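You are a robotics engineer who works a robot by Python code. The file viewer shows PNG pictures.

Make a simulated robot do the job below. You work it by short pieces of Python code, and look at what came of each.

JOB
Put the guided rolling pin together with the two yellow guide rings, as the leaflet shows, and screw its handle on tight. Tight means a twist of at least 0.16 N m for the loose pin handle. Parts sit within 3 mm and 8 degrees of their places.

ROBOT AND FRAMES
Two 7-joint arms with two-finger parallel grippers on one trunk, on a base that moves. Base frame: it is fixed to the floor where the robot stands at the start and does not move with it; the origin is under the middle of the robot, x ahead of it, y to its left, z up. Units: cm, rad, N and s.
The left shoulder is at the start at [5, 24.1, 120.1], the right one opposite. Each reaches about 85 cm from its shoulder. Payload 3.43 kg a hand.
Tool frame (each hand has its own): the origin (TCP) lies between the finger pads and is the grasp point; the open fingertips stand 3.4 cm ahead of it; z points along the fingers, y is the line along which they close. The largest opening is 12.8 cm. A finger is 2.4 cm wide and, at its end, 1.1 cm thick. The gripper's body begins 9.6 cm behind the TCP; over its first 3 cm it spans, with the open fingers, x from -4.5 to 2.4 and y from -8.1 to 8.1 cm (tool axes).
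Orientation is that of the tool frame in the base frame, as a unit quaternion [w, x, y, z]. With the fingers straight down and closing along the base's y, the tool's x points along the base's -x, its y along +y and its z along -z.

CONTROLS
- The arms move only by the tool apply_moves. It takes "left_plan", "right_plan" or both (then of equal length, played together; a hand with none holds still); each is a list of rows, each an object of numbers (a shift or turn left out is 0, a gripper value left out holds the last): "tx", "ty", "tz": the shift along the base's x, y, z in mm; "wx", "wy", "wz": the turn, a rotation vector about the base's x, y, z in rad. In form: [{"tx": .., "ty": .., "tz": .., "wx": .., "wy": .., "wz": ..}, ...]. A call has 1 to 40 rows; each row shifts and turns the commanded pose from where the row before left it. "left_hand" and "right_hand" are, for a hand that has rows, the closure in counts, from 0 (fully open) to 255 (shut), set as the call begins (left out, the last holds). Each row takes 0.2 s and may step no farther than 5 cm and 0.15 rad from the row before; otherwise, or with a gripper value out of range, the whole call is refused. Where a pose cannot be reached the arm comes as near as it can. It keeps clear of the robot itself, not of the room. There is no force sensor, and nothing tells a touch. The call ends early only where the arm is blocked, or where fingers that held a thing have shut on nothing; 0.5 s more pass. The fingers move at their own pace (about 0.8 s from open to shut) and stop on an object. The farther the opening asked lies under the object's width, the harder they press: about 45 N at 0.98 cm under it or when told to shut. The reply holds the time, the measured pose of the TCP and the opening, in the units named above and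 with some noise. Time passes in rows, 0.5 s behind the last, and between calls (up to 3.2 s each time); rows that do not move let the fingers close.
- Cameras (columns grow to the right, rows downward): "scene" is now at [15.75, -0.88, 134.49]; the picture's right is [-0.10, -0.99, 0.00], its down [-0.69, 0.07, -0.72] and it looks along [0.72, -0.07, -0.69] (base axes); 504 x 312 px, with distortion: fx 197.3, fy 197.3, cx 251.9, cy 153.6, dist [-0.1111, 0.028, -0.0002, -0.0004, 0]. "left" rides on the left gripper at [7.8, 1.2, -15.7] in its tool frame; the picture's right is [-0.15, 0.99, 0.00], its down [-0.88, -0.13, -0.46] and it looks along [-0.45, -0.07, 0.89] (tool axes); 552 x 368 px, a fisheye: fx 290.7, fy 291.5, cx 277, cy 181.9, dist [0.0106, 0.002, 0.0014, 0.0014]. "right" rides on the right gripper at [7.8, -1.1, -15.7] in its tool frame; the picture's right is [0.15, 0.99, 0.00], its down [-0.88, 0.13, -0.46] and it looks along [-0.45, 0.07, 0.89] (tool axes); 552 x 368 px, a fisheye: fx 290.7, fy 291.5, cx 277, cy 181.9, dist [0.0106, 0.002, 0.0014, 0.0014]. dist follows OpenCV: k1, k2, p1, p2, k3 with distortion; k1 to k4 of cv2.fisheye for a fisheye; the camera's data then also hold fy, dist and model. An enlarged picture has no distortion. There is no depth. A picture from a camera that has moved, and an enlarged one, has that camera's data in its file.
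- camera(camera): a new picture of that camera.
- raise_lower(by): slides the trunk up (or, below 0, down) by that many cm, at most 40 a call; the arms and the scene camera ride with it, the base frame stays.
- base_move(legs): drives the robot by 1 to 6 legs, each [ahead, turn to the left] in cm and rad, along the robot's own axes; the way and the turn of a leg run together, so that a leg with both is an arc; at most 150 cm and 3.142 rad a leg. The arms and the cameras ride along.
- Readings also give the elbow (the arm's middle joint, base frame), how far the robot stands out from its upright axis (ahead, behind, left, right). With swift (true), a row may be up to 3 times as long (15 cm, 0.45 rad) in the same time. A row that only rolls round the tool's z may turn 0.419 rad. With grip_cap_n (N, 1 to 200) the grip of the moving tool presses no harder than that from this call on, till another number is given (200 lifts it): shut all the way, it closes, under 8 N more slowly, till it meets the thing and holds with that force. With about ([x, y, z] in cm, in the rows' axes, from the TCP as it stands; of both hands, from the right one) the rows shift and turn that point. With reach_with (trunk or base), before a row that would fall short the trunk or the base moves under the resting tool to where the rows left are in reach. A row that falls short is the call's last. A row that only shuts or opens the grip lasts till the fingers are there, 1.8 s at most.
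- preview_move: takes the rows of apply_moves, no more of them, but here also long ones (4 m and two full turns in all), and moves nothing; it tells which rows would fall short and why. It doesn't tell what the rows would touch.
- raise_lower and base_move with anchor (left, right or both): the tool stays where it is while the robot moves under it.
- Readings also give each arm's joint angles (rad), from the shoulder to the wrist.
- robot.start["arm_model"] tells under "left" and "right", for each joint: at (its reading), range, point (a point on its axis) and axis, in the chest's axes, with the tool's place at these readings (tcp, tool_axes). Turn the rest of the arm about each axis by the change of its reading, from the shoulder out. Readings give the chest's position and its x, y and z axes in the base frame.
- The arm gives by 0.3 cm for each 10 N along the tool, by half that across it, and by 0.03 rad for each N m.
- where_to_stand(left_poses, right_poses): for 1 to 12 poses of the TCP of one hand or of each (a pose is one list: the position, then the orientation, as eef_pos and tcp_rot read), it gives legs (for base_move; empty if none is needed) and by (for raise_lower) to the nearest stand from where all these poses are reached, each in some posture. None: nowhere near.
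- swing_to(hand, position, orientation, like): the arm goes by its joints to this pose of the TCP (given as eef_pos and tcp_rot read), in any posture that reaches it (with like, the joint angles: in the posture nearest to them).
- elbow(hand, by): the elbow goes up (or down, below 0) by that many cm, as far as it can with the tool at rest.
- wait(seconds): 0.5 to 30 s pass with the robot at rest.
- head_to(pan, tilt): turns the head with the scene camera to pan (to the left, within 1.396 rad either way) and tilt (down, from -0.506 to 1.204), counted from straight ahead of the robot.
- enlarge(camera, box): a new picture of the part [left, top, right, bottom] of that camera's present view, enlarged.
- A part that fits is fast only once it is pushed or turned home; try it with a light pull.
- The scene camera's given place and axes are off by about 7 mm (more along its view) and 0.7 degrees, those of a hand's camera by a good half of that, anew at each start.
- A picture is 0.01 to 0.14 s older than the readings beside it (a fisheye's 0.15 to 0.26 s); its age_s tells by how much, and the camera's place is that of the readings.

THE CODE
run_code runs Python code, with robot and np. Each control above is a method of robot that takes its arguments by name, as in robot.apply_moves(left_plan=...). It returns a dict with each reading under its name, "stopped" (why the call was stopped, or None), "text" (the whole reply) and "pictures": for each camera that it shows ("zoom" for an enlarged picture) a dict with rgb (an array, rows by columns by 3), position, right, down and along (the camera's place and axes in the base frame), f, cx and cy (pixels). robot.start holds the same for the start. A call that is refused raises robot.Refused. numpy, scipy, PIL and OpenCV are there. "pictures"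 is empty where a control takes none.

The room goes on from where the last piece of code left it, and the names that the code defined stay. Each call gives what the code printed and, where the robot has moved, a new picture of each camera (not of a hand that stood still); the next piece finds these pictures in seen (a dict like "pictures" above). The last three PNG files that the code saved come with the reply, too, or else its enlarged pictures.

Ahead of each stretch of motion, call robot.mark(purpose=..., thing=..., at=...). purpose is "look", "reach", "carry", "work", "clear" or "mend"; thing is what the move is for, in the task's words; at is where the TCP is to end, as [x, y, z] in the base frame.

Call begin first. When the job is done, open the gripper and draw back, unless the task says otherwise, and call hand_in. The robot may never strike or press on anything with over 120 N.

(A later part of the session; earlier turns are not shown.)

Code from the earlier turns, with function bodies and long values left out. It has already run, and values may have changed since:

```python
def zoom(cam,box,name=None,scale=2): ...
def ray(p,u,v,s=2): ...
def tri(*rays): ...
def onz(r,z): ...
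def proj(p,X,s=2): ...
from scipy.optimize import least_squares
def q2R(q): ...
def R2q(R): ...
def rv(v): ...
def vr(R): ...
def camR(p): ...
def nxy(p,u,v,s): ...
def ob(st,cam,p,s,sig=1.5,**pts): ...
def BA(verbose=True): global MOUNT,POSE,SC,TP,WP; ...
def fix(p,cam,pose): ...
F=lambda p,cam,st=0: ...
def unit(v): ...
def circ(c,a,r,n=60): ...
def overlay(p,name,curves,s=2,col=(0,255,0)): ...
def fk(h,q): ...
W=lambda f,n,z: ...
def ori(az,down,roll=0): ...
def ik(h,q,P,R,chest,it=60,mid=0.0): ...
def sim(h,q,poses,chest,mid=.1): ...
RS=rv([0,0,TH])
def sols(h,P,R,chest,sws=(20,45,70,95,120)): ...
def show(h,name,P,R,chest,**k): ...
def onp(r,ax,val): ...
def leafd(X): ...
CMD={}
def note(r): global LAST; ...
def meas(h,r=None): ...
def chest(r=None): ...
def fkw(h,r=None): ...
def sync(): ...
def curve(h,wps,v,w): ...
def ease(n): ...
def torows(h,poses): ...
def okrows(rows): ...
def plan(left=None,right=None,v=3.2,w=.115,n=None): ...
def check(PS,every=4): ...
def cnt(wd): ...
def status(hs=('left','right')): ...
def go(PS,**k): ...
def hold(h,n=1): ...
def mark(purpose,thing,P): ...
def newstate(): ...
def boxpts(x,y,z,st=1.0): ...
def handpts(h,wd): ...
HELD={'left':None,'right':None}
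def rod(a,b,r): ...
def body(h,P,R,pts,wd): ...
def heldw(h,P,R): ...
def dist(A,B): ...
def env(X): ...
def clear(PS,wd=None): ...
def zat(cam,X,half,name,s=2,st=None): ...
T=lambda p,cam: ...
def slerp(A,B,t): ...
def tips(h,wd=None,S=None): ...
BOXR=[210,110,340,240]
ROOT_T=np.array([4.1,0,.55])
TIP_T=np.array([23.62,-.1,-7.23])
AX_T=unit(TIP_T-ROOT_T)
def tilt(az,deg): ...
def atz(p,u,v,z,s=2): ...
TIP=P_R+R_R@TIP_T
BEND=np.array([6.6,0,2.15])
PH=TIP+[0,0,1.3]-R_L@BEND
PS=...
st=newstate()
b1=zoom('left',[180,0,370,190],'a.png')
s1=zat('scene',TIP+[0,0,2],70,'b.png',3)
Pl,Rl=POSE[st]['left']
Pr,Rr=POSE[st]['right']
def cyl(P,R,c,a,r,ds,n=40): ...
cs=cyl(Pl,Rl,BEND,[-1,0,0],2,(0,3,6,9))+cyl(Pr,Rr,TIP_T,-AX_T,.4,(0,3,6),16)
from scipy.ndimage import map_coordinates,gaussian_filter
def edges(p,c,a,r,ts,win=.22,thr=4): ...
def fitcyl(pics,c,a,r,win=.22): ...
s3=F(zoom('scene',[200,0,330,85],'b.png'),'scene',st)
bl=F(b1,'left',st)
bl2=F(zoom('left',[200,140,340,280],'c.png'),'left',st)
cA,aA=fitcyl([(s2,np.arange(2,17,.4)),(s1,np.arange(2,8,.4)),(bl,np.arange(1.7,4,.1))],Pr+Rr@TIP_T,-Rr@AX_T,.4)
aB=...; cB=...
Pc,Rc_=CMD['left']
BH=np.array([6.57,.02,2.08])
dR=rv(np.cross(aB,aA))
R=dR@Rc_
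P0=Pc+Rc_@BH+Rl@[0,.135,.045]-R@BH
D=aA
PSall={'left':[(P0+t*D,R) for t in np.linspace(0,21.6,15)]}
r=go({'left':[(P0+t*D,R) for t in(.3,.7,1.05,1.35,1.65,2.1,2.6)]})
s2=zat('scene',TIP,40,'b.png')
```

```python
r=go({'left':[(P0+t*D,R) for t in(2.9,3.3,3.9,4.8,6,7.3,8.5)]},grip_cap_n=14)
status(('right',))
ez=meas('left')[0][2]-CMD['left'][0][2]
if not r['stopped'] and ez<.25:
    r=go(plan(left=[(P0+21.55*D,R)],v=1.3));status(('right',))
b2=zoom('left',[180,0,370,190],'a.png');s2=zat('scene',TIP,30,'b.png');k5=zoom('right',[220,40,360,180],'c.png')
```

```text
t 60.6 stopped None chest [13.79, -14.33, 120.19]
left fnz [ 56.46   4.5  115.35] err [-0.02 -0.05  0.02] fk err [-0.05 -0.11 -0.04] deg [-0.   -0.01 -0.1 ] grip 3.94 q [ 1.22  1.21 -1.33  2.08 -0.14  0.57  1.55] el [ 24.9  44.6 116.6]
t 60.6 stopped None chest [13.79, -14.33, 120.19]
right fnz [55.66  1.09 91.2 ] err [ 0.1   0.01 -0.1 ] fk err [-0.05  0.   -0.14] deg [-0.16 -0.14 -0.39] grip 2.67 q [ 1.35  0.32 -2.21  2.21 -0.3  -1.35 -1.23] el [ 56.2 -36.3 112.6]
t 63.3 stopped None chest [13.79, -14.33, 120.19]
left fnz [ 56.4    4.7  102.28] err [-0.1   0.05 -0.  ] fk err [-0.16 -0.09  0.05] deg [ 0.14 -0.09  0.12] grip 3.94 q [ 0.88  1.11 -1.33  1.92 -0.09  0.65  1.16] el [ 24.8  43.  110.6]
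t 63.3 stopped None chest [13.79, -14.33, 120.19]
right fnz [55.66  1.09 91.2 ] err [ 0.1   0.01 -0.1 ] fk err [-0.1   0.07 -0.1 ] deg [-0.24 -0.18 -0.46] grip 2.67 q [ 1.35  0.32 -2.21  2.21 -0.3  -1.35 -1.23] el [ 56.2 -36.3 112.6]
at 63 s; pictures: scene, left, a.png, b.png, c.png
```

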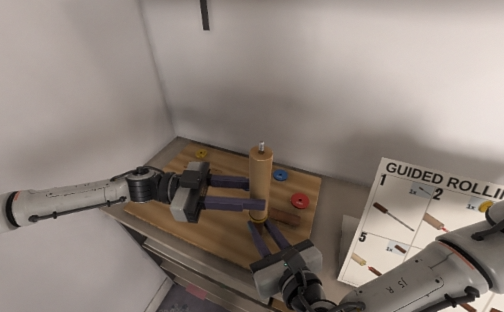

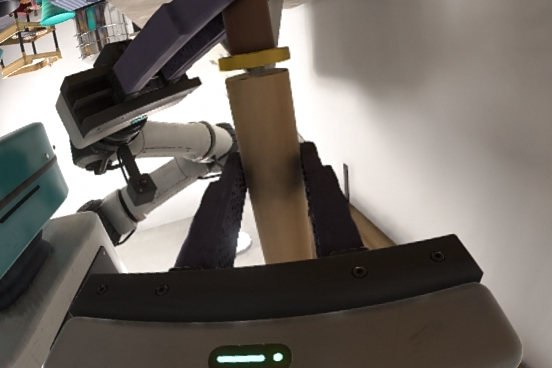

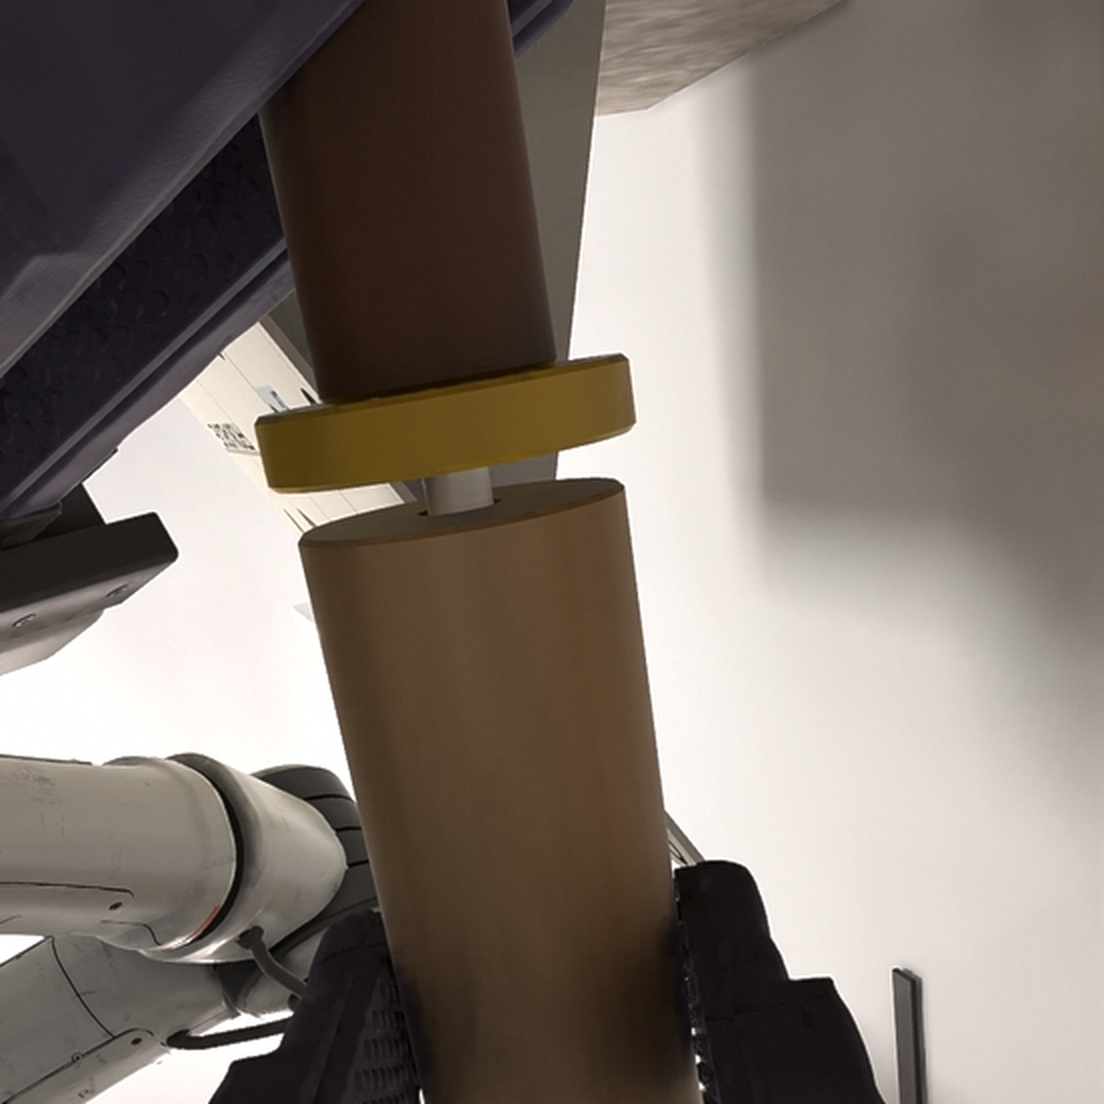

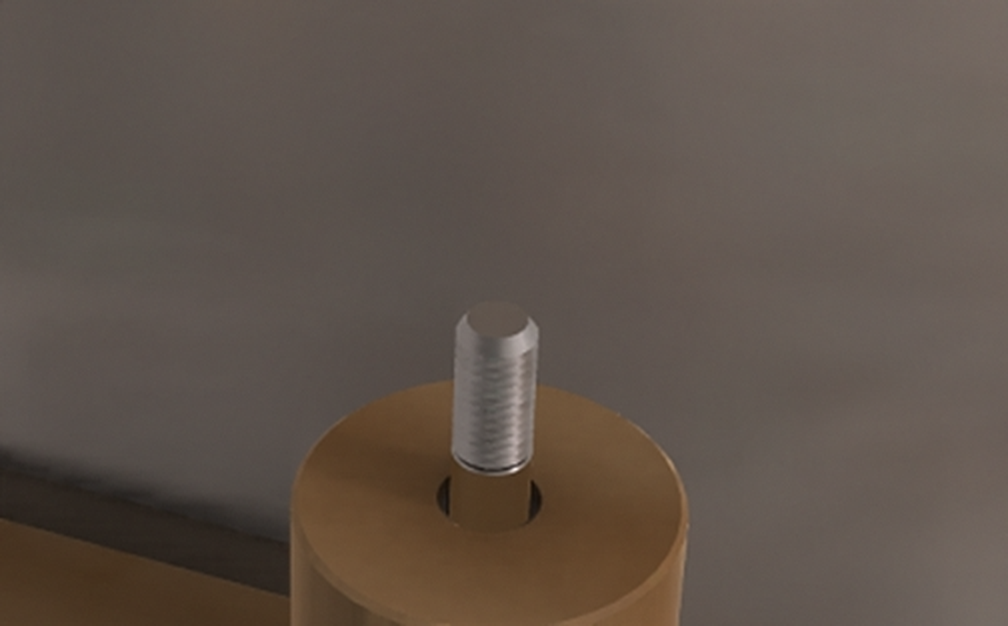

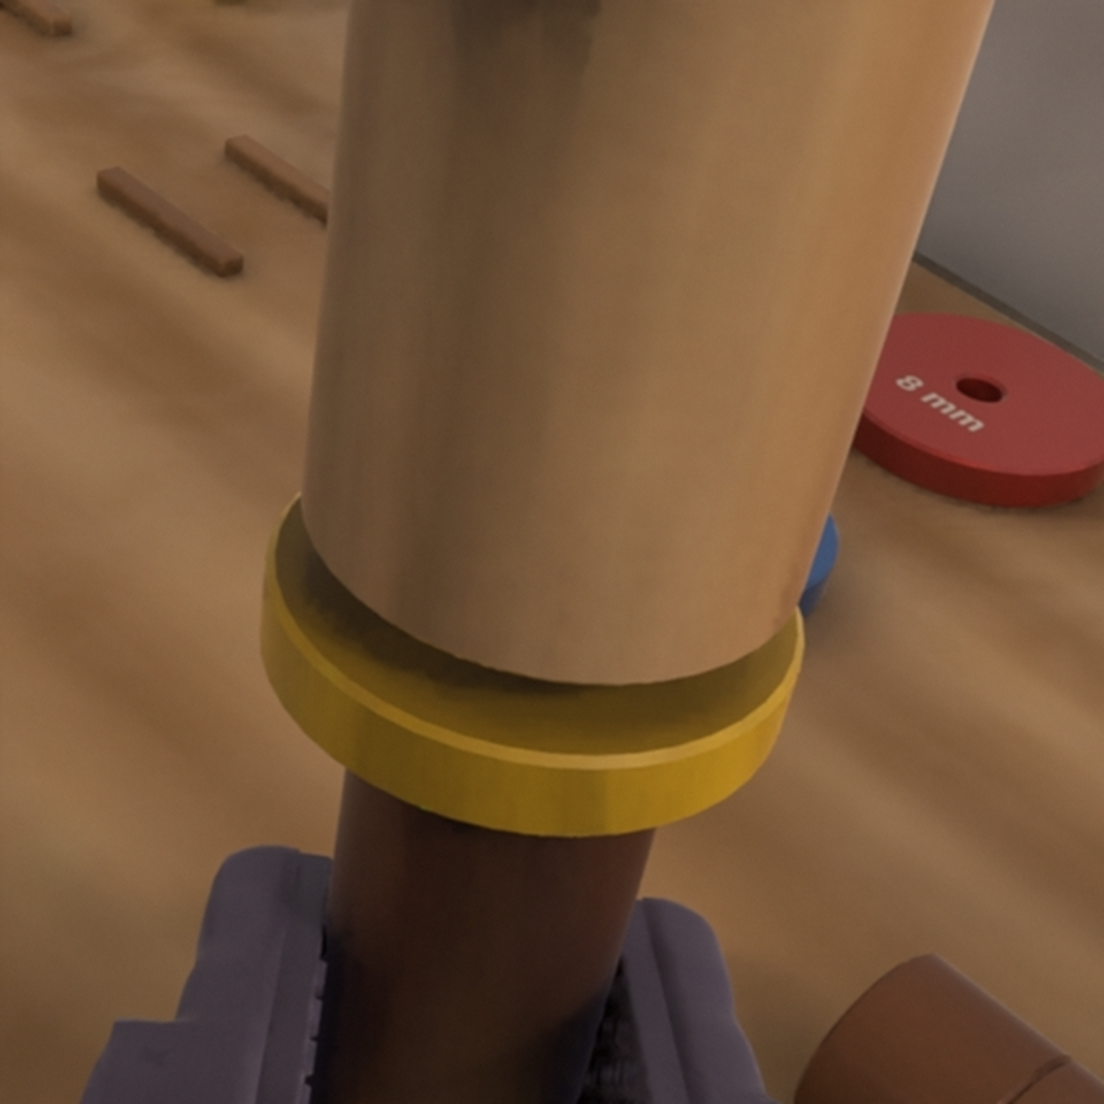

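```python
mark('clear','barrel',CMD['left'][0])
go(hold('left'),left_hand=cnt(6.6));HELD['left']=None
HELD['right']=np.vstack([rod(ROOT_T,TIP_T,.4),rod(ROOT_T,ROOT_T-AX_T*7.1,1.4),rod(ROOT_T+AX_T*2,ROOT_T+AX_T*17,2.1)])
PV=WP['y1']*[1,1,0]+[0,0,88.8]
mark('reach','second yellow guide ring',PV)
r=note(robot.base_move(legs=[[0,-0.22]],anchor='both'));status();print(r['robot x, y, heading'])
b2=zoom('left',[180,0,370,190],'a.png')
```

```text
t 64.1 stopped None chest [13.79, -14.33, 120.19]
left fnz [ 56.42   4.69 102.3 ] err [-0.08  0.05  0.02] fk err [-0.16 -0.09  0.04] deg [ 0.25 -0.06  0.01] grip 6.55 q [ 0.88  1.11 -1.33  1.92 -0.09  0.65  1.16] el [ 25.   43.  110.8]
t 66.9 stopped None chest [13.85, -14.32, 120.01]
left fnz [ 56.37   4.68 102.25] err [-0.14  0.03 -0.03] fk err [-0.07  0.06 -0.03] deg [-0.04  0.1  -0.22] grip 6.55 q [ 0.62  1.45 -1.2   2.08  0.24  0.66  0.82] el [ 27.7  43.7 115.7]
right fnz [55.64  1.1  91.21] err [ 0.09  0.02 -0.09] fk err [-0.03  0.09 -0.13] deg [-0.1   0.08 -0.43] grip 2.67 q [ 1.38  0.15 -2.16  2.08 -0.26 -1.16 -1.26] el [ 50.9 -39.1 113.2]
[14.18, -14.26, -0.298]
at 67 s; pictures: scene, left, a.png
```

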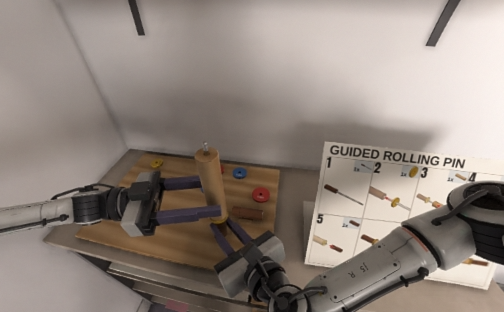

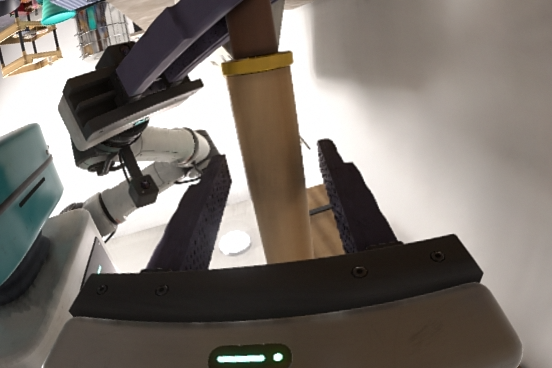

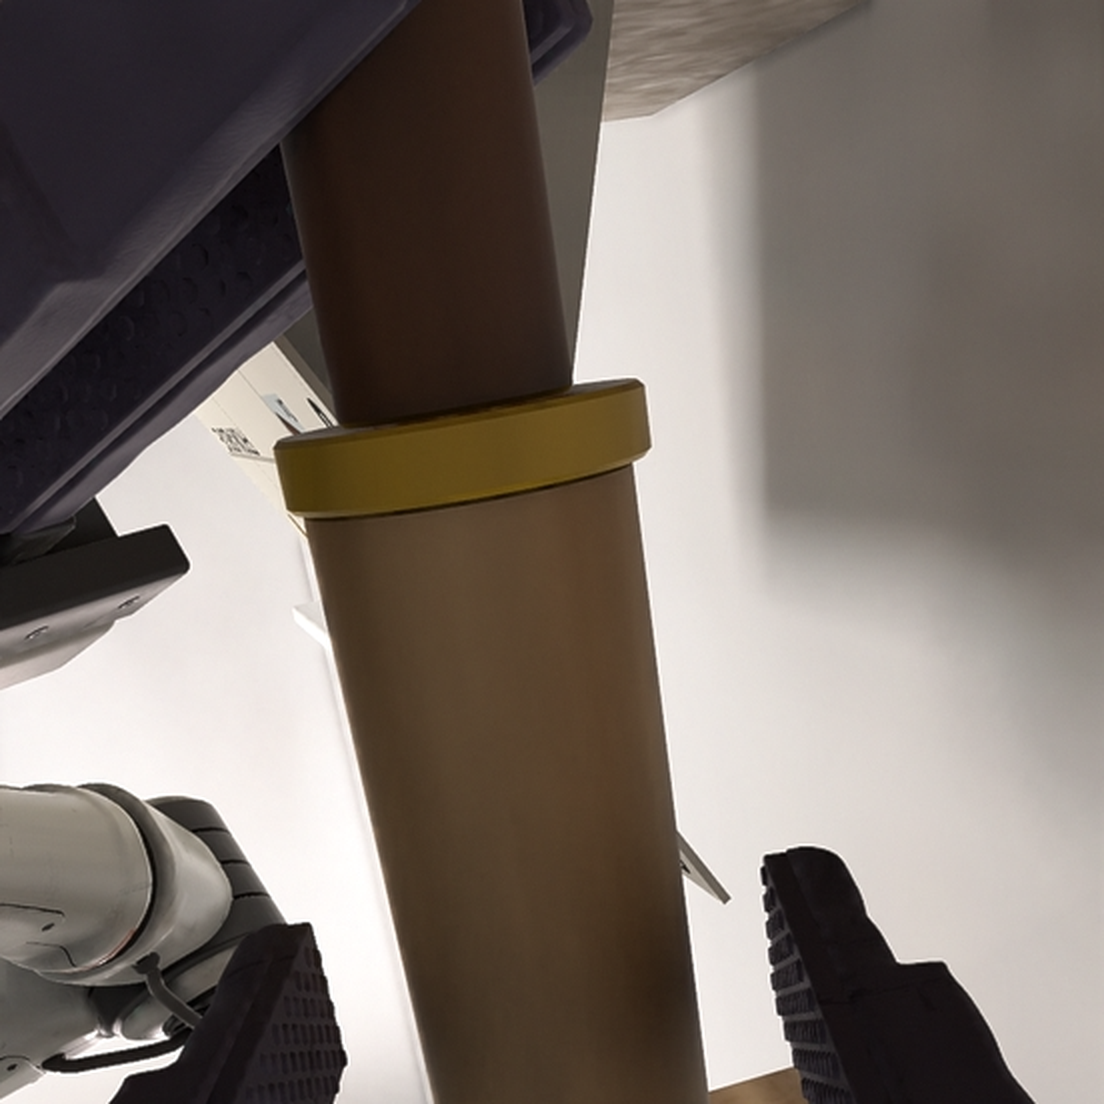

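```python
st=newstate();Pl,Rl=POSE[st]['left']
s2=zat('scene',Pl+Rl@[0,0,-12],55,'a.png',3)
def boxedges(x,y,z):
    L=[]
    for a in x:
        for b in y: L.append(np.linspace([a,b,z[0]],[a,b,z[1]],12))
        for c in z: L.append(np.linspace([a,y[0],c],[a,y[1],c],24))
    for b in y:
        for c in z: L.append(np.linspace([x[0],b,c],[x[1],b,c],12))
    return np.vstack(L)
overlay(s2,'a.png',[Pl+boxedges((-2.5,2.5),(-6.5,6.5),(-14.5,-9.6))@Rl.T,Pl+boxedges((-4.5,-2.5),(-2,2),(-13.5,-10.5))@Rl.T],3)
for az in(-20,-25,-30):
    RV=ori(az,86);RT_=np.array([0,0,3.4]);PV=WP['y1']*[1,1,0]+[0,0,85.47]-RV@RT_
    Pc,Rc_=CMD['left']
    PS=plan(left=[(Pc-5*Rc_[:,2],slerp(Rc_,RV,.08)),(W(66,23,98.5),slerp(Rc_,RV,.6)),(PV+[0,0,3.2],RV)],w=.125)
    check(PS,4);clear(PS)
```

```text
every row is in reach
l 3 [ 0.6   1.75 -1.16  2.14  0.14  0.64  1.1 ] e0.000 tcp [ 55.6  12.5 102.1] el [ 23.  44. 123.] wr [ 46.  33. 108.] cam [49. 29. 98.]
l 7 [-0.09  1.81 -0.24  1.96 -0.67  0.59  2.27] e0.000 tcp [63.3 20.4 99.5] el [ 27.  44. 127.] wr [ 53.  35. 115.] cam [ 53.  35. 104.]
l 11 [-0.82  2.25  0.26  1.45 -0.63  0.77  2.56] e0.000 tcp [72.1 29.  95.7] el [ 40.  37. 132.] wr [ 66.  35. 118.] cam [ 62.  38. 108.]
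l 15 [-1.15  2.57  0.23  0.75 -0.38  1.09  2.54] e0.191 tcp [78.8 34.7 92.1] el [ 49.  29. 129.] wr [ 76.  37. 121.] cam [ 71.  39. 108.]
{'l_wall': (2.4, 2), 'l_back': (3.1, 15), 'l_shelf': (7.7, 15), 'l_table': (3.5, 15), 'r_leaf': (8.0, 15), 'r_table': (3.8, 0), 'rheld_table': (1.3, 15), 'arms': (7.1, 0), 'rheld_larm': (1.1, 0)}
every row is in reach
l 3 [ 0.61  1.74 -1.15  2.13  0.12  0.65  1.11] e0.000 tcp [ 55.6  12.5 102.1] el [ 23.  44. 123.] wr [ 46.  33. 108.] cam [49. 29. 98.]
l 7 [-0.07  1.73 -0.19  1.94 -0.8   0.68  2.33] e0.000 tcp [63.4 20.5 99.5] el [ 27.  44. 124.] wr [ 54.  35. 116.] cam [ 54.  35. 104.]
l 11 [-0.86  2.2   0.36  1.43 -0.72  0.83  2.54] e0.000 tcp [72.2 29.1 95.6] el [ 40.  37. 131.] wr [ 67.  35. 118.] cam [ 63.  39. 108.]
l 15 [-1.15  2.57  0.23  0.74 -0.37  1.1   2.45] e0.199 tcp [78.8 34.8 92.1] el [ 49.  29. 129.] wr [ 76.  37. 121.] cam [ 71.  40. 108.]
{'l_wall': (2.4, 2), 'l_back': (2.6, 15), 'l_shelf': (7.6, 15), 'l_table': (3.5, 15), 'r_leaf': (8.0, 15), 'r_table': (3.8, 0), 'rheld_table': (1.3, 15), 'arms': (7.1, 0), 'rheld_larm': (1.1, 0)}
every row is in reach
l 3 [ 0.61  1.74 -1.15  2.13  0.11  0.66  1.11] e0.000 tcp [ 55.7  12.5 102.1] el [ 23.  44. 123.] wr [ 47.  34. 108.] cam [50. 29. 98.]
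l 7 [ 0.02  1.61 -0.19  1.91 -0.95  0.8   2.4 ] e0.000 tcp [63.5 20.6 99.4] el [ 26.  44. 121.] wr [ 54.  35. 116.] cam [ 54.  35. 104.]
l 11 [ 0.85  1.02 -0.54  1.4  -1.78  1.59  2.71] e0.000 tcp [72.3 29.1 95.6] el [ 38.  39. 110.] wr [ 67.  36. 118.] cam [ 63.  39. 108.]
l 15 [ 1.23  0.69 -0.79  0.69 -2.13  1.64  2.52] e0.000 tcp [78.8 34.8 92.1] el [ 48.  31. 113.] wr [ 77.  36. 116.] cam [ 71.  41. 108.]
{'l_wall': (2.4, 2), 'l_back': (2.1, 15), 'l_table': (3.5, 15), 'r_leaf': (8.0, 15), 'r_table': (3.8, 0), 'rheld_table': (1.3, 15), 'arms': (7.1, 0), 'rheld_larm': (1.1, 0)}
at 67 s; pictures: scene, a.png
```

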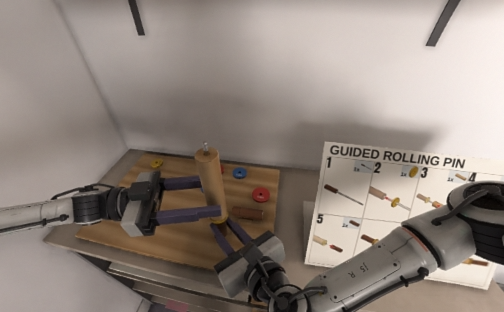

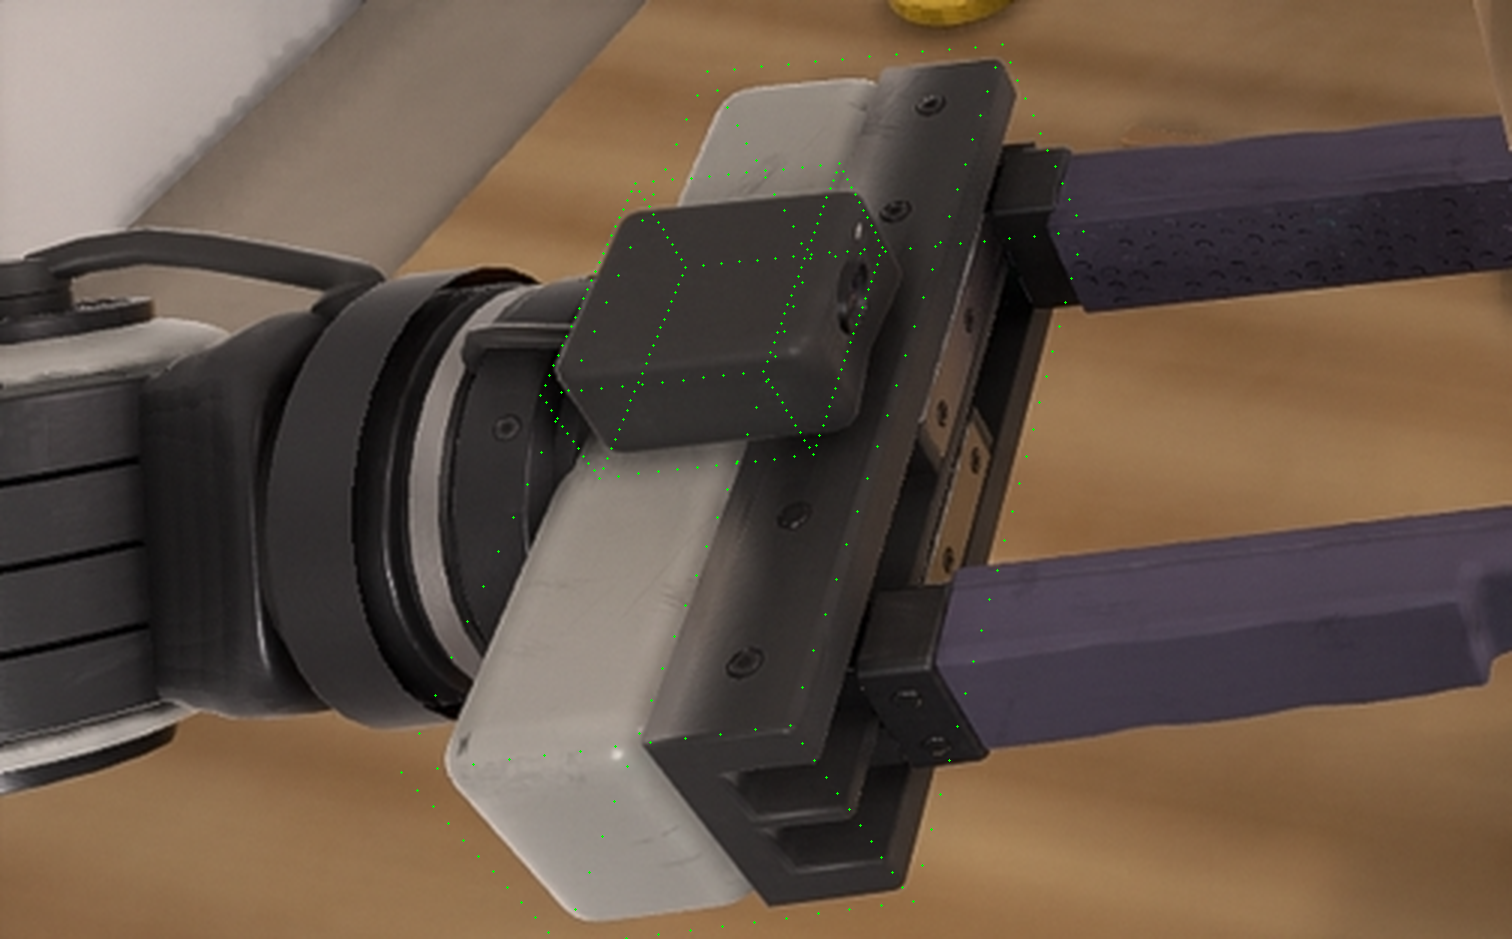

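```python
def handpts(h,wd):
    o=wd/2;L=[boxpts((-2.5,2.5),(-6.5,6.5),(-14.5,-9.6)),boxpts((-4.5,-2.5),(-2,2),(-13.5,-10))]
    for s in(1,-1):
        L+=[boxpts((-1.2,1.2),(o,o+1.1),(0,3.4),.6)*[1,s,1],boxpts((-1.2,1.2),(o,o+1.8),(-9.6,0))*[1,s,1]]
    L.append(MOUNT[h][0]+boxpts((-2.3,2.3),(-2.3,2.3),(-3.5,.3))@MOUNT[h][1].T)
    X=np.vstack(L);return np.c_[X,np.zeros(len(X))]
r=note(robot.elbow(hand='left',by=-9));status(('left',))
RV=ori(-38,86.5);PV=WP['y1']*[1,1,0]+[0,0,85.47]-RV@[0,0,3.4]
Pc,Rc_=CMD['left']
PS=plan(left=[(Pc-4.5*Rc_[:,2]+W(.4,0,0),slerp(Rc_,RV,.08)),(W(67,21,98),slerp(Rc_,RV,.55)),(PV+[0,0,3.2],RV)],w=.125)
check(PS,2);clear(PS)
```

```text
t 68.8 stopped None chest [14.04, -14.38, 119.96]
left fnz [ 56.36   4.69 102.24] err [-0.14  0.04 -0.04] fk err [0.12 0.04 0.01] deg [-0.18  0.18 -0.22] grip 6.55 q [-0.22  1.17 -0.16  2.08 -0.4   0.69  1.38] el [ 23.5  42.1 107.5]
every row is in reach
l 1 [-0.5   1.28  0.1   2.12 -0.32  0.69  1.35] e0.000 tcp [ 55.7   7.5 102.3] el [ 22.  43. 111.] wr [ 48.  30. 104.] cam [51. 24. 95.]
l 3 [-0.95  1.34  0.63  2.11 -0.49  0.71  1.66] e0.000 tcp [ 56.9  12.5 101.8] el [ 21.  44. 115.] wr [ 48.  33. 109.] cam [51. 29. 98.]
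l 5 [-1.05  1.51  0.83  1.98 -0.74  0.73  2.06] e0.000 tcp [ 61.6  16.6 100.1] el [ 25.  45. 119.] wr [ 53.  35. 113.] cam [ 54.  33. 101.]
l 7 [-1.06  1.73  0.85  1.77 -0.9   0.82  2.31] e0.000 tcp [66.8 20.8 98.1] el [ 31.  44. 122.] wr [ 59.  35. 115.] cam [ 58.  36. 104.]
l 9 [-1.08  1.95  0.81  1.51 -0.95  0.94  2.41] e0.000 tcp [71.1 25.6 96.1] el [ 37.  41. 125.] wr [ 65.  35. 117.] cam [ 63.  38. 106.]
l 11 [-1.15  2.24  0.68  1.16 -0.86  1.04  2.4 ] e0.000 tcp [75.4 30.6 94. ] el [ 43.  36. 127.] wr [ 72.  35. 117.] cam [ 68.  40. 107.]
l 13 [-1.15  2.57  0.22  0.77 -0.34  1.09  2.2 ] e0.153 tcp [78.4 34.3 92.3] el [ 49.  29. 129.] wr [ 76.  37. 120.] cam [ 72.  42. 108.]
l 14 [-1.15  2.57  0.23  0.71 -0.35  1.13  2.21] e0.218 tcp [78.9 34.8 92.1] el [ 49.  29. 129.] wr [ 77.  37. 122.] cam [ 73.  42. 108.]
{'l_wall': (2.5, 5), 'l_back': (2.3, 14), 'l_shelf': (7.3, 14), 'l_table': (3.5, 14), 'r_table': (3.8, 0), 'rheld_table': (1.3, 14), 'arms': (7.1, 0), 'rheld_larm': (1.0, 0)}
at 69 s; pictures: scene
```

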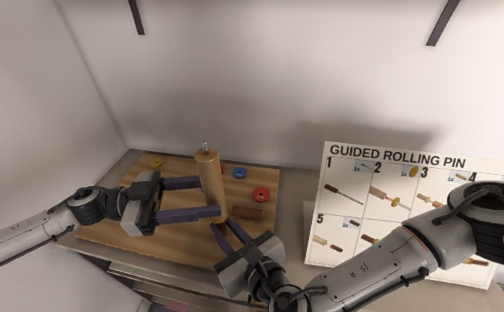

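```python
for a1,w2 in((ori(-92,8),(W(67,16,98),ori(-85,55))),(ori(-100,8),(W(68,15,98),ori(-85,60)))):
    PS=plan(left=[(W(57.2,8.3,102),a1),w2,(PV+[0,0,3.2],RV)],w=.125)
    check(PS,2);clear(PS)
    for P,R in PS['left'][:6]: print(R.T@(W(57,2.5,P[2])-P))
```

```text
every row is in reach
l 1 [-0.09  1.19 -0.24  1.99 -0.42  0.85  1.42] e0.000 tcp [ 56.6   5.6 102.3] el [ 25.  42. 108.] wr [ 52.  29. 103.] cam [55. 22. 94.]
l 3 [ 0.21  1.16 -0.4   1.8  -0.53  1.16  1.54] e0.000 tcp [ 57.1   7.8 102.1] el [ 29.  41. 108.] wr [ 57.  31. 105.] cam [59. 25. 96.]
l 5 [ 0.42  1.15 -0.49  1.69 -0.67  1.32  1.67] e0.000 tcp [ 58.4  10.  101.5] el [ 32.  41. 108.] wr [ 60.  33. 108.] cam [61. 28. 98.]
l 7 [ 0.63  1.14 -0.59  1.65 -0.91  1.38  1.84] e0.000 tcp [ 61.3  12.  100.4] el [ 34.  41. 110.] wr [ 63.  32. 112.] cam [ 64.  30. 101.]
l 9 [ 0.81  1.11 -0.68  1.64 -1.19  1.43  2.02] e0.000 tcp [64.8 14.1 98.9] el [ 36.  40. 111.] wr [ 64.  30. 116.] cam [ 66.  31. 105.]
l 11 [ 0.94  1.05 -0.77  1.56 -1.4   1.51  2.13] e0.000 tcp [67.9 17.  97.6] el [ 39.  39. 111.] wr [ 67.  29. 118.] cam [ 68.  33. 107.]
l 13 [ 1.04  0.99 -0.83  1.45 -1.55  1.58  2.21] e0.000 tcp [70.7 20.6 96.3] el [ 41.  38. 112.] wr [ 69.  30. 118.] cam [ 69.  35. 108.]
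l 15 [ 1.11  0.93 -0.9   1.28 -1.7   1.61  2.3 ] e0.000 tcp [73.6 25.1 94.8] el [ 43.  37. 112.] wr [ 72.  31. 118.] cam [ 70.  37. 108.]
l 17 [ 1.2   0.85 -0.96  1.02 -1.84  1.63  2.38] e0.000 tcp [76.5 30.3 93.3] el [ 45.  35. 113.] wr [ 75.  33. 117.] cam [ 71.  40. 108.]
l 19 [ 1.28  0.74 -1.    0.73 -1.94  1.6   2.41] e0.000 tcp [78.6 34.2 92.2] el [ 47.  32. 114.] wr [ 77.  35. 116.] cam [ 72.  41. 108.]
l 20 [ 1.3   0.72 -1.01  0.67 -1.96  1.59  2.4 ] e0.000 tcp [78.9 34.8 92.1] el [ 48.  32. 114.] wr [ 78.  36. 116.] cam [ 73.  42. 108.]
{'l_wall': (5.0, 1), 'l_back': (2.3, 20), 'l_table': (3.5, 20), 'r_table': (3.8, 0), 'rheld_table': (1.3, 20), 'arms': (7.1, 0), 'rheld_larm': (1.0, 0)}
[-0.04 -0.2   2.46]
[-0.1  -0.18  3.12]
[-0.27 -0.11  4.15]
[-0.61 -0.02  5.28]
[-1.15 -0.1   6.35]
[-2.03 -0.79  7.29]
every row is in reach
l 1 [-0.08  1.17 -0.25  1.99 -0.42  0.85  1.41] e0.000 tcp [ 56.5   5.3 102.3] el [ 25.  42. 107.] wr [ 52.  28. 103.] cam [55. 21. 94.]
l 3 [ 0.23  1.11 -0.42  1.78 -0.52  1.19  1.52] e0.000 tcp [ 56.8   6.8 102.2] el [ 30.  41. 106.] wr [ 58.  30. 104.] cam [59. 23. 95.]
l 5 [ 0.43  1.06 -0.51  1.64 -0.61  1.41  1.6 ] e0.000 tcp [ 57.3   8.4 102. ] el [ 33.  40. 106.] wr [ 61.  31. 105.] cam [62. 25. 96.]
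l 7 [ 0.57  1.06 -0.57  1.59 -0.73  1.49  1.7 ] e0.000 tcp [ 58.8   9.9 101.4] el [ 35.  40. 107.] wr [ 64.  32. 109.] cam [64. 27. 98.]
l 9 [ 0.72  1.07 -0.64  1.59 -0.94  1.48  1.85] e0.000 tcp [ 61.5  11.2 100.5] el [ 36.  40. 109.] wr [ 65.  31. 113.] cam [ 65.  29. 102.]
l 11 [ 0.87  1.06 -0.72  1.62 -1.2   1.48  2.02] e0.000 tcp [64.7 12.7 99.3] el [ 38.  39. 111.] wr [ 65.  29. 117.] cam [ 67.  30. 105.]
l 13 [ 0.99  1.01 -0.8   1.59 -1.41  1.52  2.17] e0.000 tcp [67.7 14.7 98.1] el [ 40.  38. 111.] wr [ 67.  27. 118.] cam [ 68.  30. 108.]
l 15 [ 1.06  0.97 -0.87  1.5  -1.55  1.58  2.24] e0.000 tcp [70.3 17.6 96.9] el [ 41.  37. 112.] wr [ 69.  27. 119.] cam [ 69.  32. 109.]
l 17 [ 1.12  0.93 -0.92  1.37 -1.68  1.61  2.32] e0.000 tcp [72.9 21.8 95.6] el [ 43.  37. 112.] wr [ 71.  28. 118.] cam [ 70.  34. 109.]
l 19 [ 1.18  0.88 -0.96  1.17 -1.79  1.62  2.38] e0.000 tcp [75.5 27.  94.1] el [ 44.  35. 113.] wr [ 73.  31. 117.] cam [ 71.  37. 109.]
l 21 [ 1.26  0.78 -1.01  0.86 -1.9   1.61  2.42] e0.000 tcp [77.9 32.5 92.7] el [ 46.  33. 114.] wr [ 76.  34. 116.] cam [ 72.  40. 108.]
l 23 [ 1.3   0.72 -1.03  0.67 -1.94  1.59  2.41] e0.000 tcp [78.9 34.8 92.1] el [ 48.  32. 115.] wr [ 78.  36. 116.] cam [ 73.  42. 108.]
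{'l_wall': (5.1, 0), 'l_back': (2.3, 23), 'l_table': (3.5, 23), 'r_table': (3.8, 0), 'rheld_table': (1.3, 23), 'arms': (7.0, 0), 'rheld_larm': (0.9, 3)}
[-0.02 -0.17  2.38]
[-0.05 -0.08  2.83]
[-0.12  0.11  3.54]
[-0.28  0.38  4.32]
[-0.53  0.65  5.07]
[-0.87  0.83  5.83]
at 69 s; pictures: scene
```

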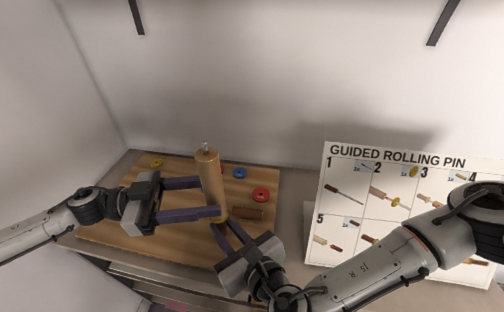

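```python
PS=plan(left=[(W(57.2,8.5,102),ori(-91,9)),(W(67,17,98),ori(-82,55)),(PV+[0,0,3.0],RV)],w=.125)
check(PS,6);clear(PS)
r=go(PS)
if r['stopped']: sync()
st=newstate();print(st)
h1=zat('left',WP['y1'],70,'a.png');h3=zat('scene',WP['y1']+[0,0,1.5],25,'c.png')
for p,n in((h1,'a'),(h3,'c')): overlay(p,n+'.png',[circ(WP['y1'],[0,0,1],2.2),circ(WP['y1'],[0,0,1],.5,16),tips('left')])
```

```text
every row is in reach
l 5 [ 0.4   1.18 -0.48  1.71 -0.66  1.3   1.68] e0.000 tcp [ 58.4  10.3 101.5] el [ 31.  41. 109.] wr [ 60.  33. 108.] cam [61. 28. 98.]
l 11 [ 0.91  1.08 -0.74  1.58 -1.39  1.49  2.16] e0.000 tcp [67.7 17.8 97.7] el [ 38.  40. 111.] wr [ 66.  30. 118.] cam [ 67.  33. 107.]
l 17 [ 1.19  0.85 -0.94  1.03 -1.85  1.62  2.39] e0.000 tcp [76.5 30.6 93.2] el [ 45.  35. 113.] wr [ 75.  33. 117.] cam [ 71.  40. 108.]
l 20 [ 1.29  0.71 -0.99  0.67 -1.97  1.59  2.4 ] e0.000 tcp [78.9 34.8 91.9] el [ 48.  32. 114.] wr [ 78.  36. 115.] cam [ 73.  42. 107.]
{'l_wall': (4.9, 1), 'l_back': (2.3, 20), 'l_table': (3.3, 20), 'r_table': (3.8, 0), 'rheld_table': (1.3, 20), 'arms': (7.1, 0), 'rheld_larm': (1.0, 1)}
t 73.5 stopped None chest [14.02, -14.36, 119.96]
left fnz [78.74 34.81 92.01] err [-0.13  0.02  0.15] fk err [0.08 0.05 0.13] deg [-0.24  0.21  0.12] grip 6.55 q [ 1.3   0.7  -1.    0.64 -1.96  1.59  2.39] el [ 47.9  31.3 114.5]
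15
at 73 s; pictures: scene, left, a.png, c.png
```

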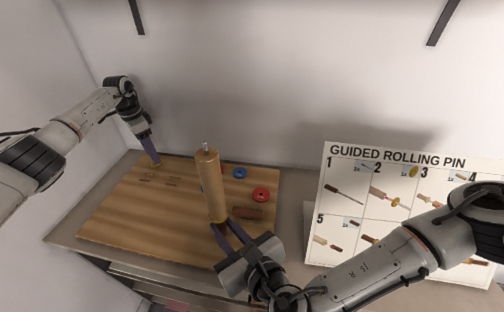

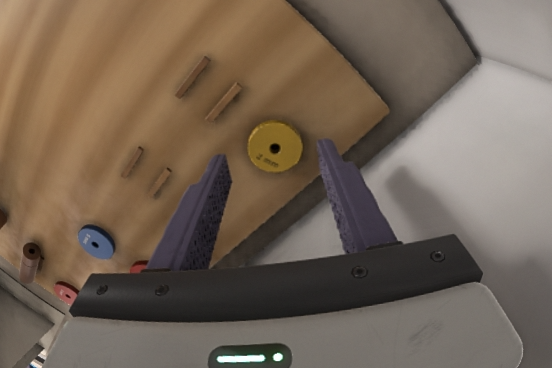

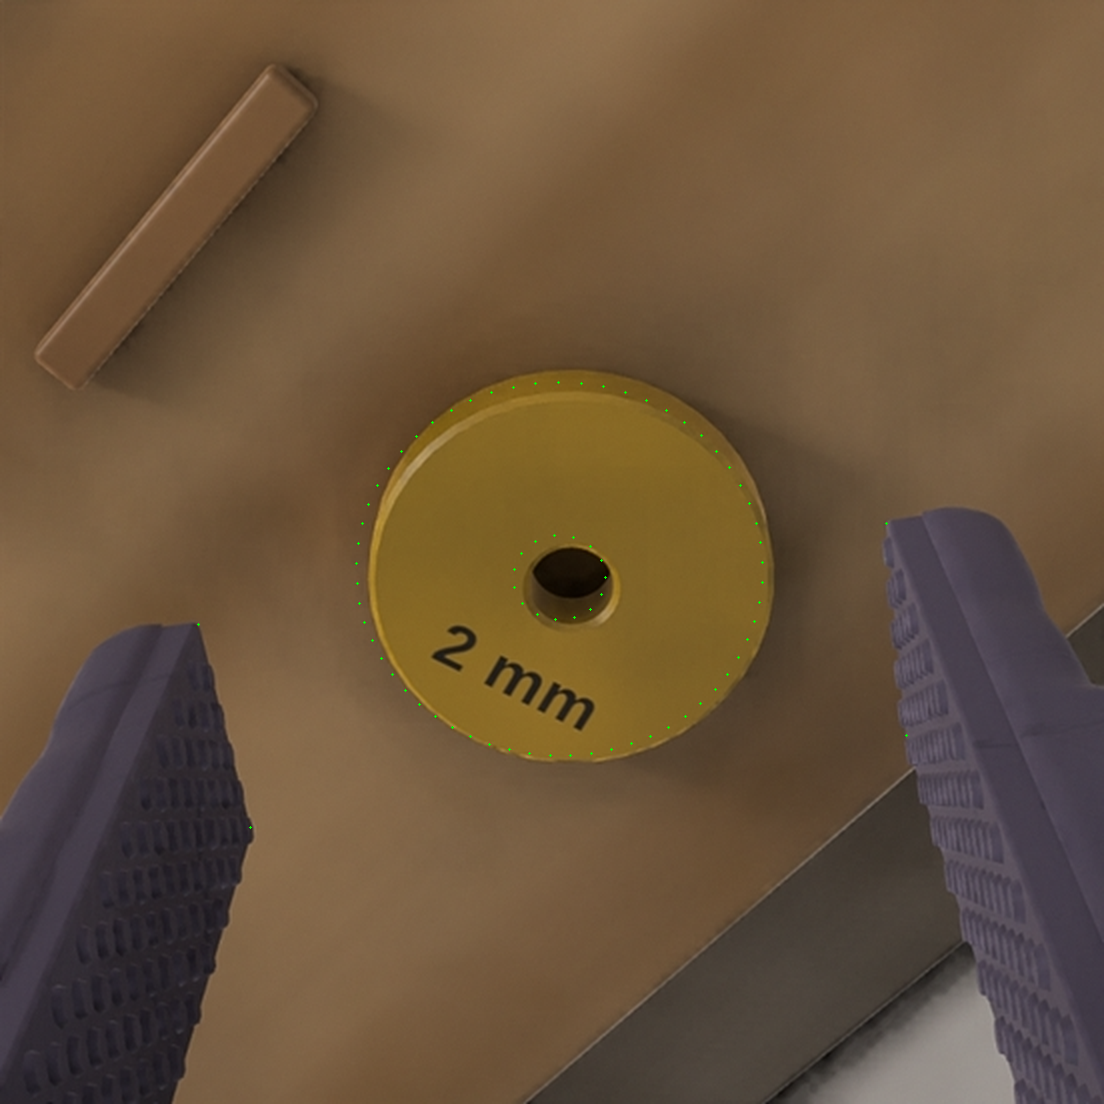

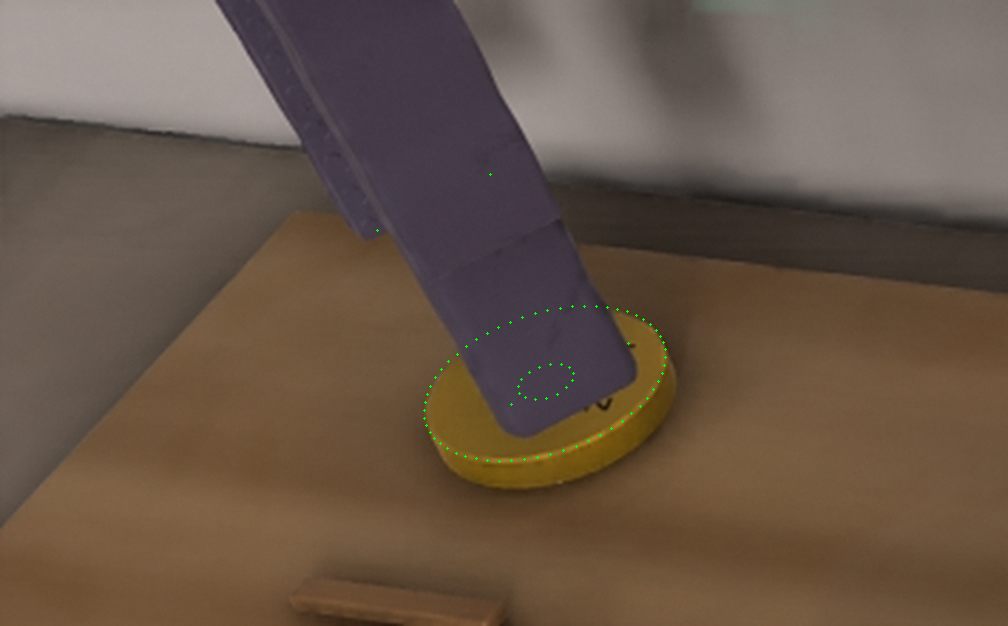

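```python
P=CMD['left'][0]+[0,0,-3.2]+.08*RV[:,1]-.05*RV[:,0]
go(plan(left=[(P,RV)],v=1.2))
go(hold('left'),left_hand=255,grip_cap_n=25)
k0=zoom('left',BOXR,'a.png')
HELD['left']=np.c_[circ([0,0,3],[0,0,1],1.8,12),np.full(12,.4)]
NR=RV.T@[0,0,-1.];print(NR)
TL=tilt(100,25)
R_R=TL@ori(45,21.7,180);P_R=W(57.5,.5,94.9)-R_R@ROOT_T;TIP=P_R+R_R@TIP_T;print(RS.T@TIP)
R_L=TL@ori(-100,86.5);PH=TIP-R_L@[2.5,0,3.4+1.6]
PS=plan(right=[(P_R,R_R)],left=[(P+W(-.5,-.3,3.5),RV),(W(63,21,105),slerp(RV,R_L,.55)),(PH+W(1.5,4,-.5),slerp(RV,R_L,.95)),(PH,R_L)],v=2.8)
check(PS,2);clear(PS)
for (Pa,R),(Pl,Rl) in list(zip(PS['right'],PS['left']))[-9:]: print(Rl.T@(Pa+R@TIP_T-Pl))
```

```text
t 74.7 stopped None chest [13.99, -14.39, 119.97]
left fnz [78.9  34.77 88.91] err [-0.06 -0.06  0.24] fk err [ 0.16 -0.06  0.22] deg [-0.16  0.08  0.12] grip 6.52 q [ 1.26  0.67 -1.01  0.58 -1.96  1.52  2.36] el [ 48.5  30.3 113.6]
t 76.4 stopped None chest [14.0, -14.39, 119.96]
left fnz [78.9 34.8 88.9] err [-0.06 -0.03  0.23] fk err [ 0.17 -0.    0.23] deg [-0.04  0.05  0.13] grip 4.23 q [ 1.26  0.68 -1.01  0.59 -1.96  1.52  2.37] el [ 48.3  30.7 113.1]
[0.06 0.   1.  ]
[ 55.88   9.3  113.91]
every row is in reach
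l 1 [ 1.28  0.72 -1.    0.68 -1.95  1.58  2.41] e0.000 tcp [78.7 34.7 91.1] el [ 48.  32. 114.] wr [ 78.  36. 115.] cam [ 72.  42. 107.]
l 3 [ 1.27  0.82 -0.98  0.91 -1.92  1.67  2.5 ] e0.000 tcp [77.  33.4 94.9] el [ 46.  34. 114.] wr [ 76.  35. 118.] cam [ 71.  41. 110.]
l 5 [ 1.2   0.96 -0.92  1.25 -1.81  1.72  2.56] e0.000 tcp [73.3 30.4 97.8] el [ 42.  37. 114.] wr [ 71.  33. 121.] cam [ 68.  39. 113.]
l 7 [ 1.13  1.09 -0.85  1.55 -1.67  1.72  2.57] e0.000 tcp [ 68.8  26.5 100.4] el [ 39.  40. 115.] wr [ 66.  30. 123.] cam [ 64.  37. 114.]
l 9 [ 1.1   1.18 -0.79  1.76 -1.53  1.71  2.55] e0.000 tcp [ 64.7  22.7 103.2] el [ 37.  41. 115.] wr [ 62.  28. 126.] cam [ 61.  35. 116.]
l 11 [ 1.14  1.21 -0.73  1.87 -1.41  1.74  2.51] e0.000 tcp [ 61.8  19.8 107.1] el [ 36.  42. 116.] wr [ 59.  27. 129.] cam [ 60.  33. 120.]
l 13 [ 1.24  1.17 -0.66  1.88 -1.28  1.84  2.47] e0.000 tcp [ 59.6  17.7 112.8] el [ 37.  41. 117.] wr [ 57.  26. 134.] cam [ 59.  31. 124.]
l 15 [ 1.35  1.1  -0.62  1.87 -1.17  1.92  2.46] e0.000 tcp [ 57.7  15.2 117.7] el [ 39.  40. 118.] wr [ 56.  25. 139.] cam [ 59.  30. 129.]
l 17 [ 1.39  1.04 -0.61  1.93 -1.12  1.9   2.52] e0.000 tcp [ 55.8  11.6 119.3] el [ 41.  39. 119.] wr [ 54.  23. 140.] cam [ 58.  26. 130.]
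l 19 [ 1.41  1.   -0.62  1.96 -1.11  1.88  2.57] e0.000 tcp [ 55.1   9.5 119.4] el [ 42.  38. 119.] wr [ 54.  21. 140.] cam [ 57.  24. 130.]
r 1 [ 1.39  0.15 -2.16  2.1  -0.23 -1.16 -1.28] e0.000 tcp [55.6  0.9 91.3] el [ 51. -39. 113.] wr [ 40. -14. 100.] cam [ 46.  -6. 105.]
r 3 [ 1.42  0.15 -2.17  2.11 -0.18 -1.18 -1.31] e0.000 tcp [55.7  0.5 91.4] el [ 51. -39. 114.] wr [ 40. -14. 101.] cam [ 46.  -6. 106.]
r 5 [ 1.45  0.13 -2.17  2.12 -0.12 -1.19 -1.35] e0.000 tcp [55.8  0.2 91.5] el [ 52. -38. 115.] wr [ 40. -14. 102.] cam [ 46.  -6. 106.]
r 7 [ 1.48  0.12 -2.17  2.13 -0.07 -1.21 -1.39] e0.000 tcp [55.8 -0.2 91.6] el [ 52. -38. 116.] wr [ 40. -14. 102.] cam [ 46.  -5. 106.]
r 9 [ 1.51  0.11 -2.17  2.14 -0.01 -1.22 -1.43] e0.000 tcp [55.9 -0.6 91.7] el [ 52. -38. 117.] wr [ 40. -14. 103.] cam [ 46.  -5. 106.]
r 11 [ 1.54  0.1  -2.17  2.15  0.04 -1.23 -1.46] e0.000 tcp [56.  -1.  91.8] el [ 52. -37. 118.] wr [ 40. -14. 104.] cam [ 46.  -5. 107.]
r 13 [ 1.57  0.08 -2.17  2.16  0.1  -1.25 -1.5 ] e0.000 tcp [56.1 -1.4 91.9] el [ 52. -37. 119.] wr [ 40. -14. 104.] cam [ 46.  -4. 107.]
r 15 [ 1.59  0.07 -2.16  2.16  0.15 -1.26 -1.53] e0.000 tcp [56.2 -1.8 92. ] el [ 52. -36. 120.] wr [ 40. -13. 105.] cam [ 46.  -4. 107.]
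r 17 [ 1.62  0.06 -2.16  2.16  0.2  -1.28 -1.56] e0.000 tcp [56.3 -2.2 92.1] el [ 52. -36. 120.] wr [ 40. -13. 105.] cam [ 46.  -4. 107.]
r 19 [ 1.63  0.05 -2.16  2.16  0.22 -1.28 -1.57] e0.000 tcp [56.3 -2.3 92.1] el [ 52. -36. 121.] wr [ 40. -13. 105.] cam [ 46.  -4. 107.]
{'l_wall': (5.5, 11), 'l_back': (2.3, 0), 'l_shelf': (1.7, 13), 'l_table': (0.8, 0), 'lheld_back': (5.5, 0), 'lheld_table': (0.8, 0), 'r_table': (3.4, 19), 'rheld_table': (1.3, 0), 'rheld_larm': (2.4, 18), 'held_held': (1.4, 19)}
[-13.28  -8.35  -4.35]
[-11.77  -6.17  -1.48]
[-9.81 -4.33  1.42]
[-7.5  -2.86  3.93]
[-4.97 -1.73  5.66]
[-2.42 -0.85  6.25]
[ 0.09 -0.29  5.8 ]
[ 1.85 -0.07  5.25]
[2.5 0.  5. ]
at 76 s; pictures: scene, left, a.png
```

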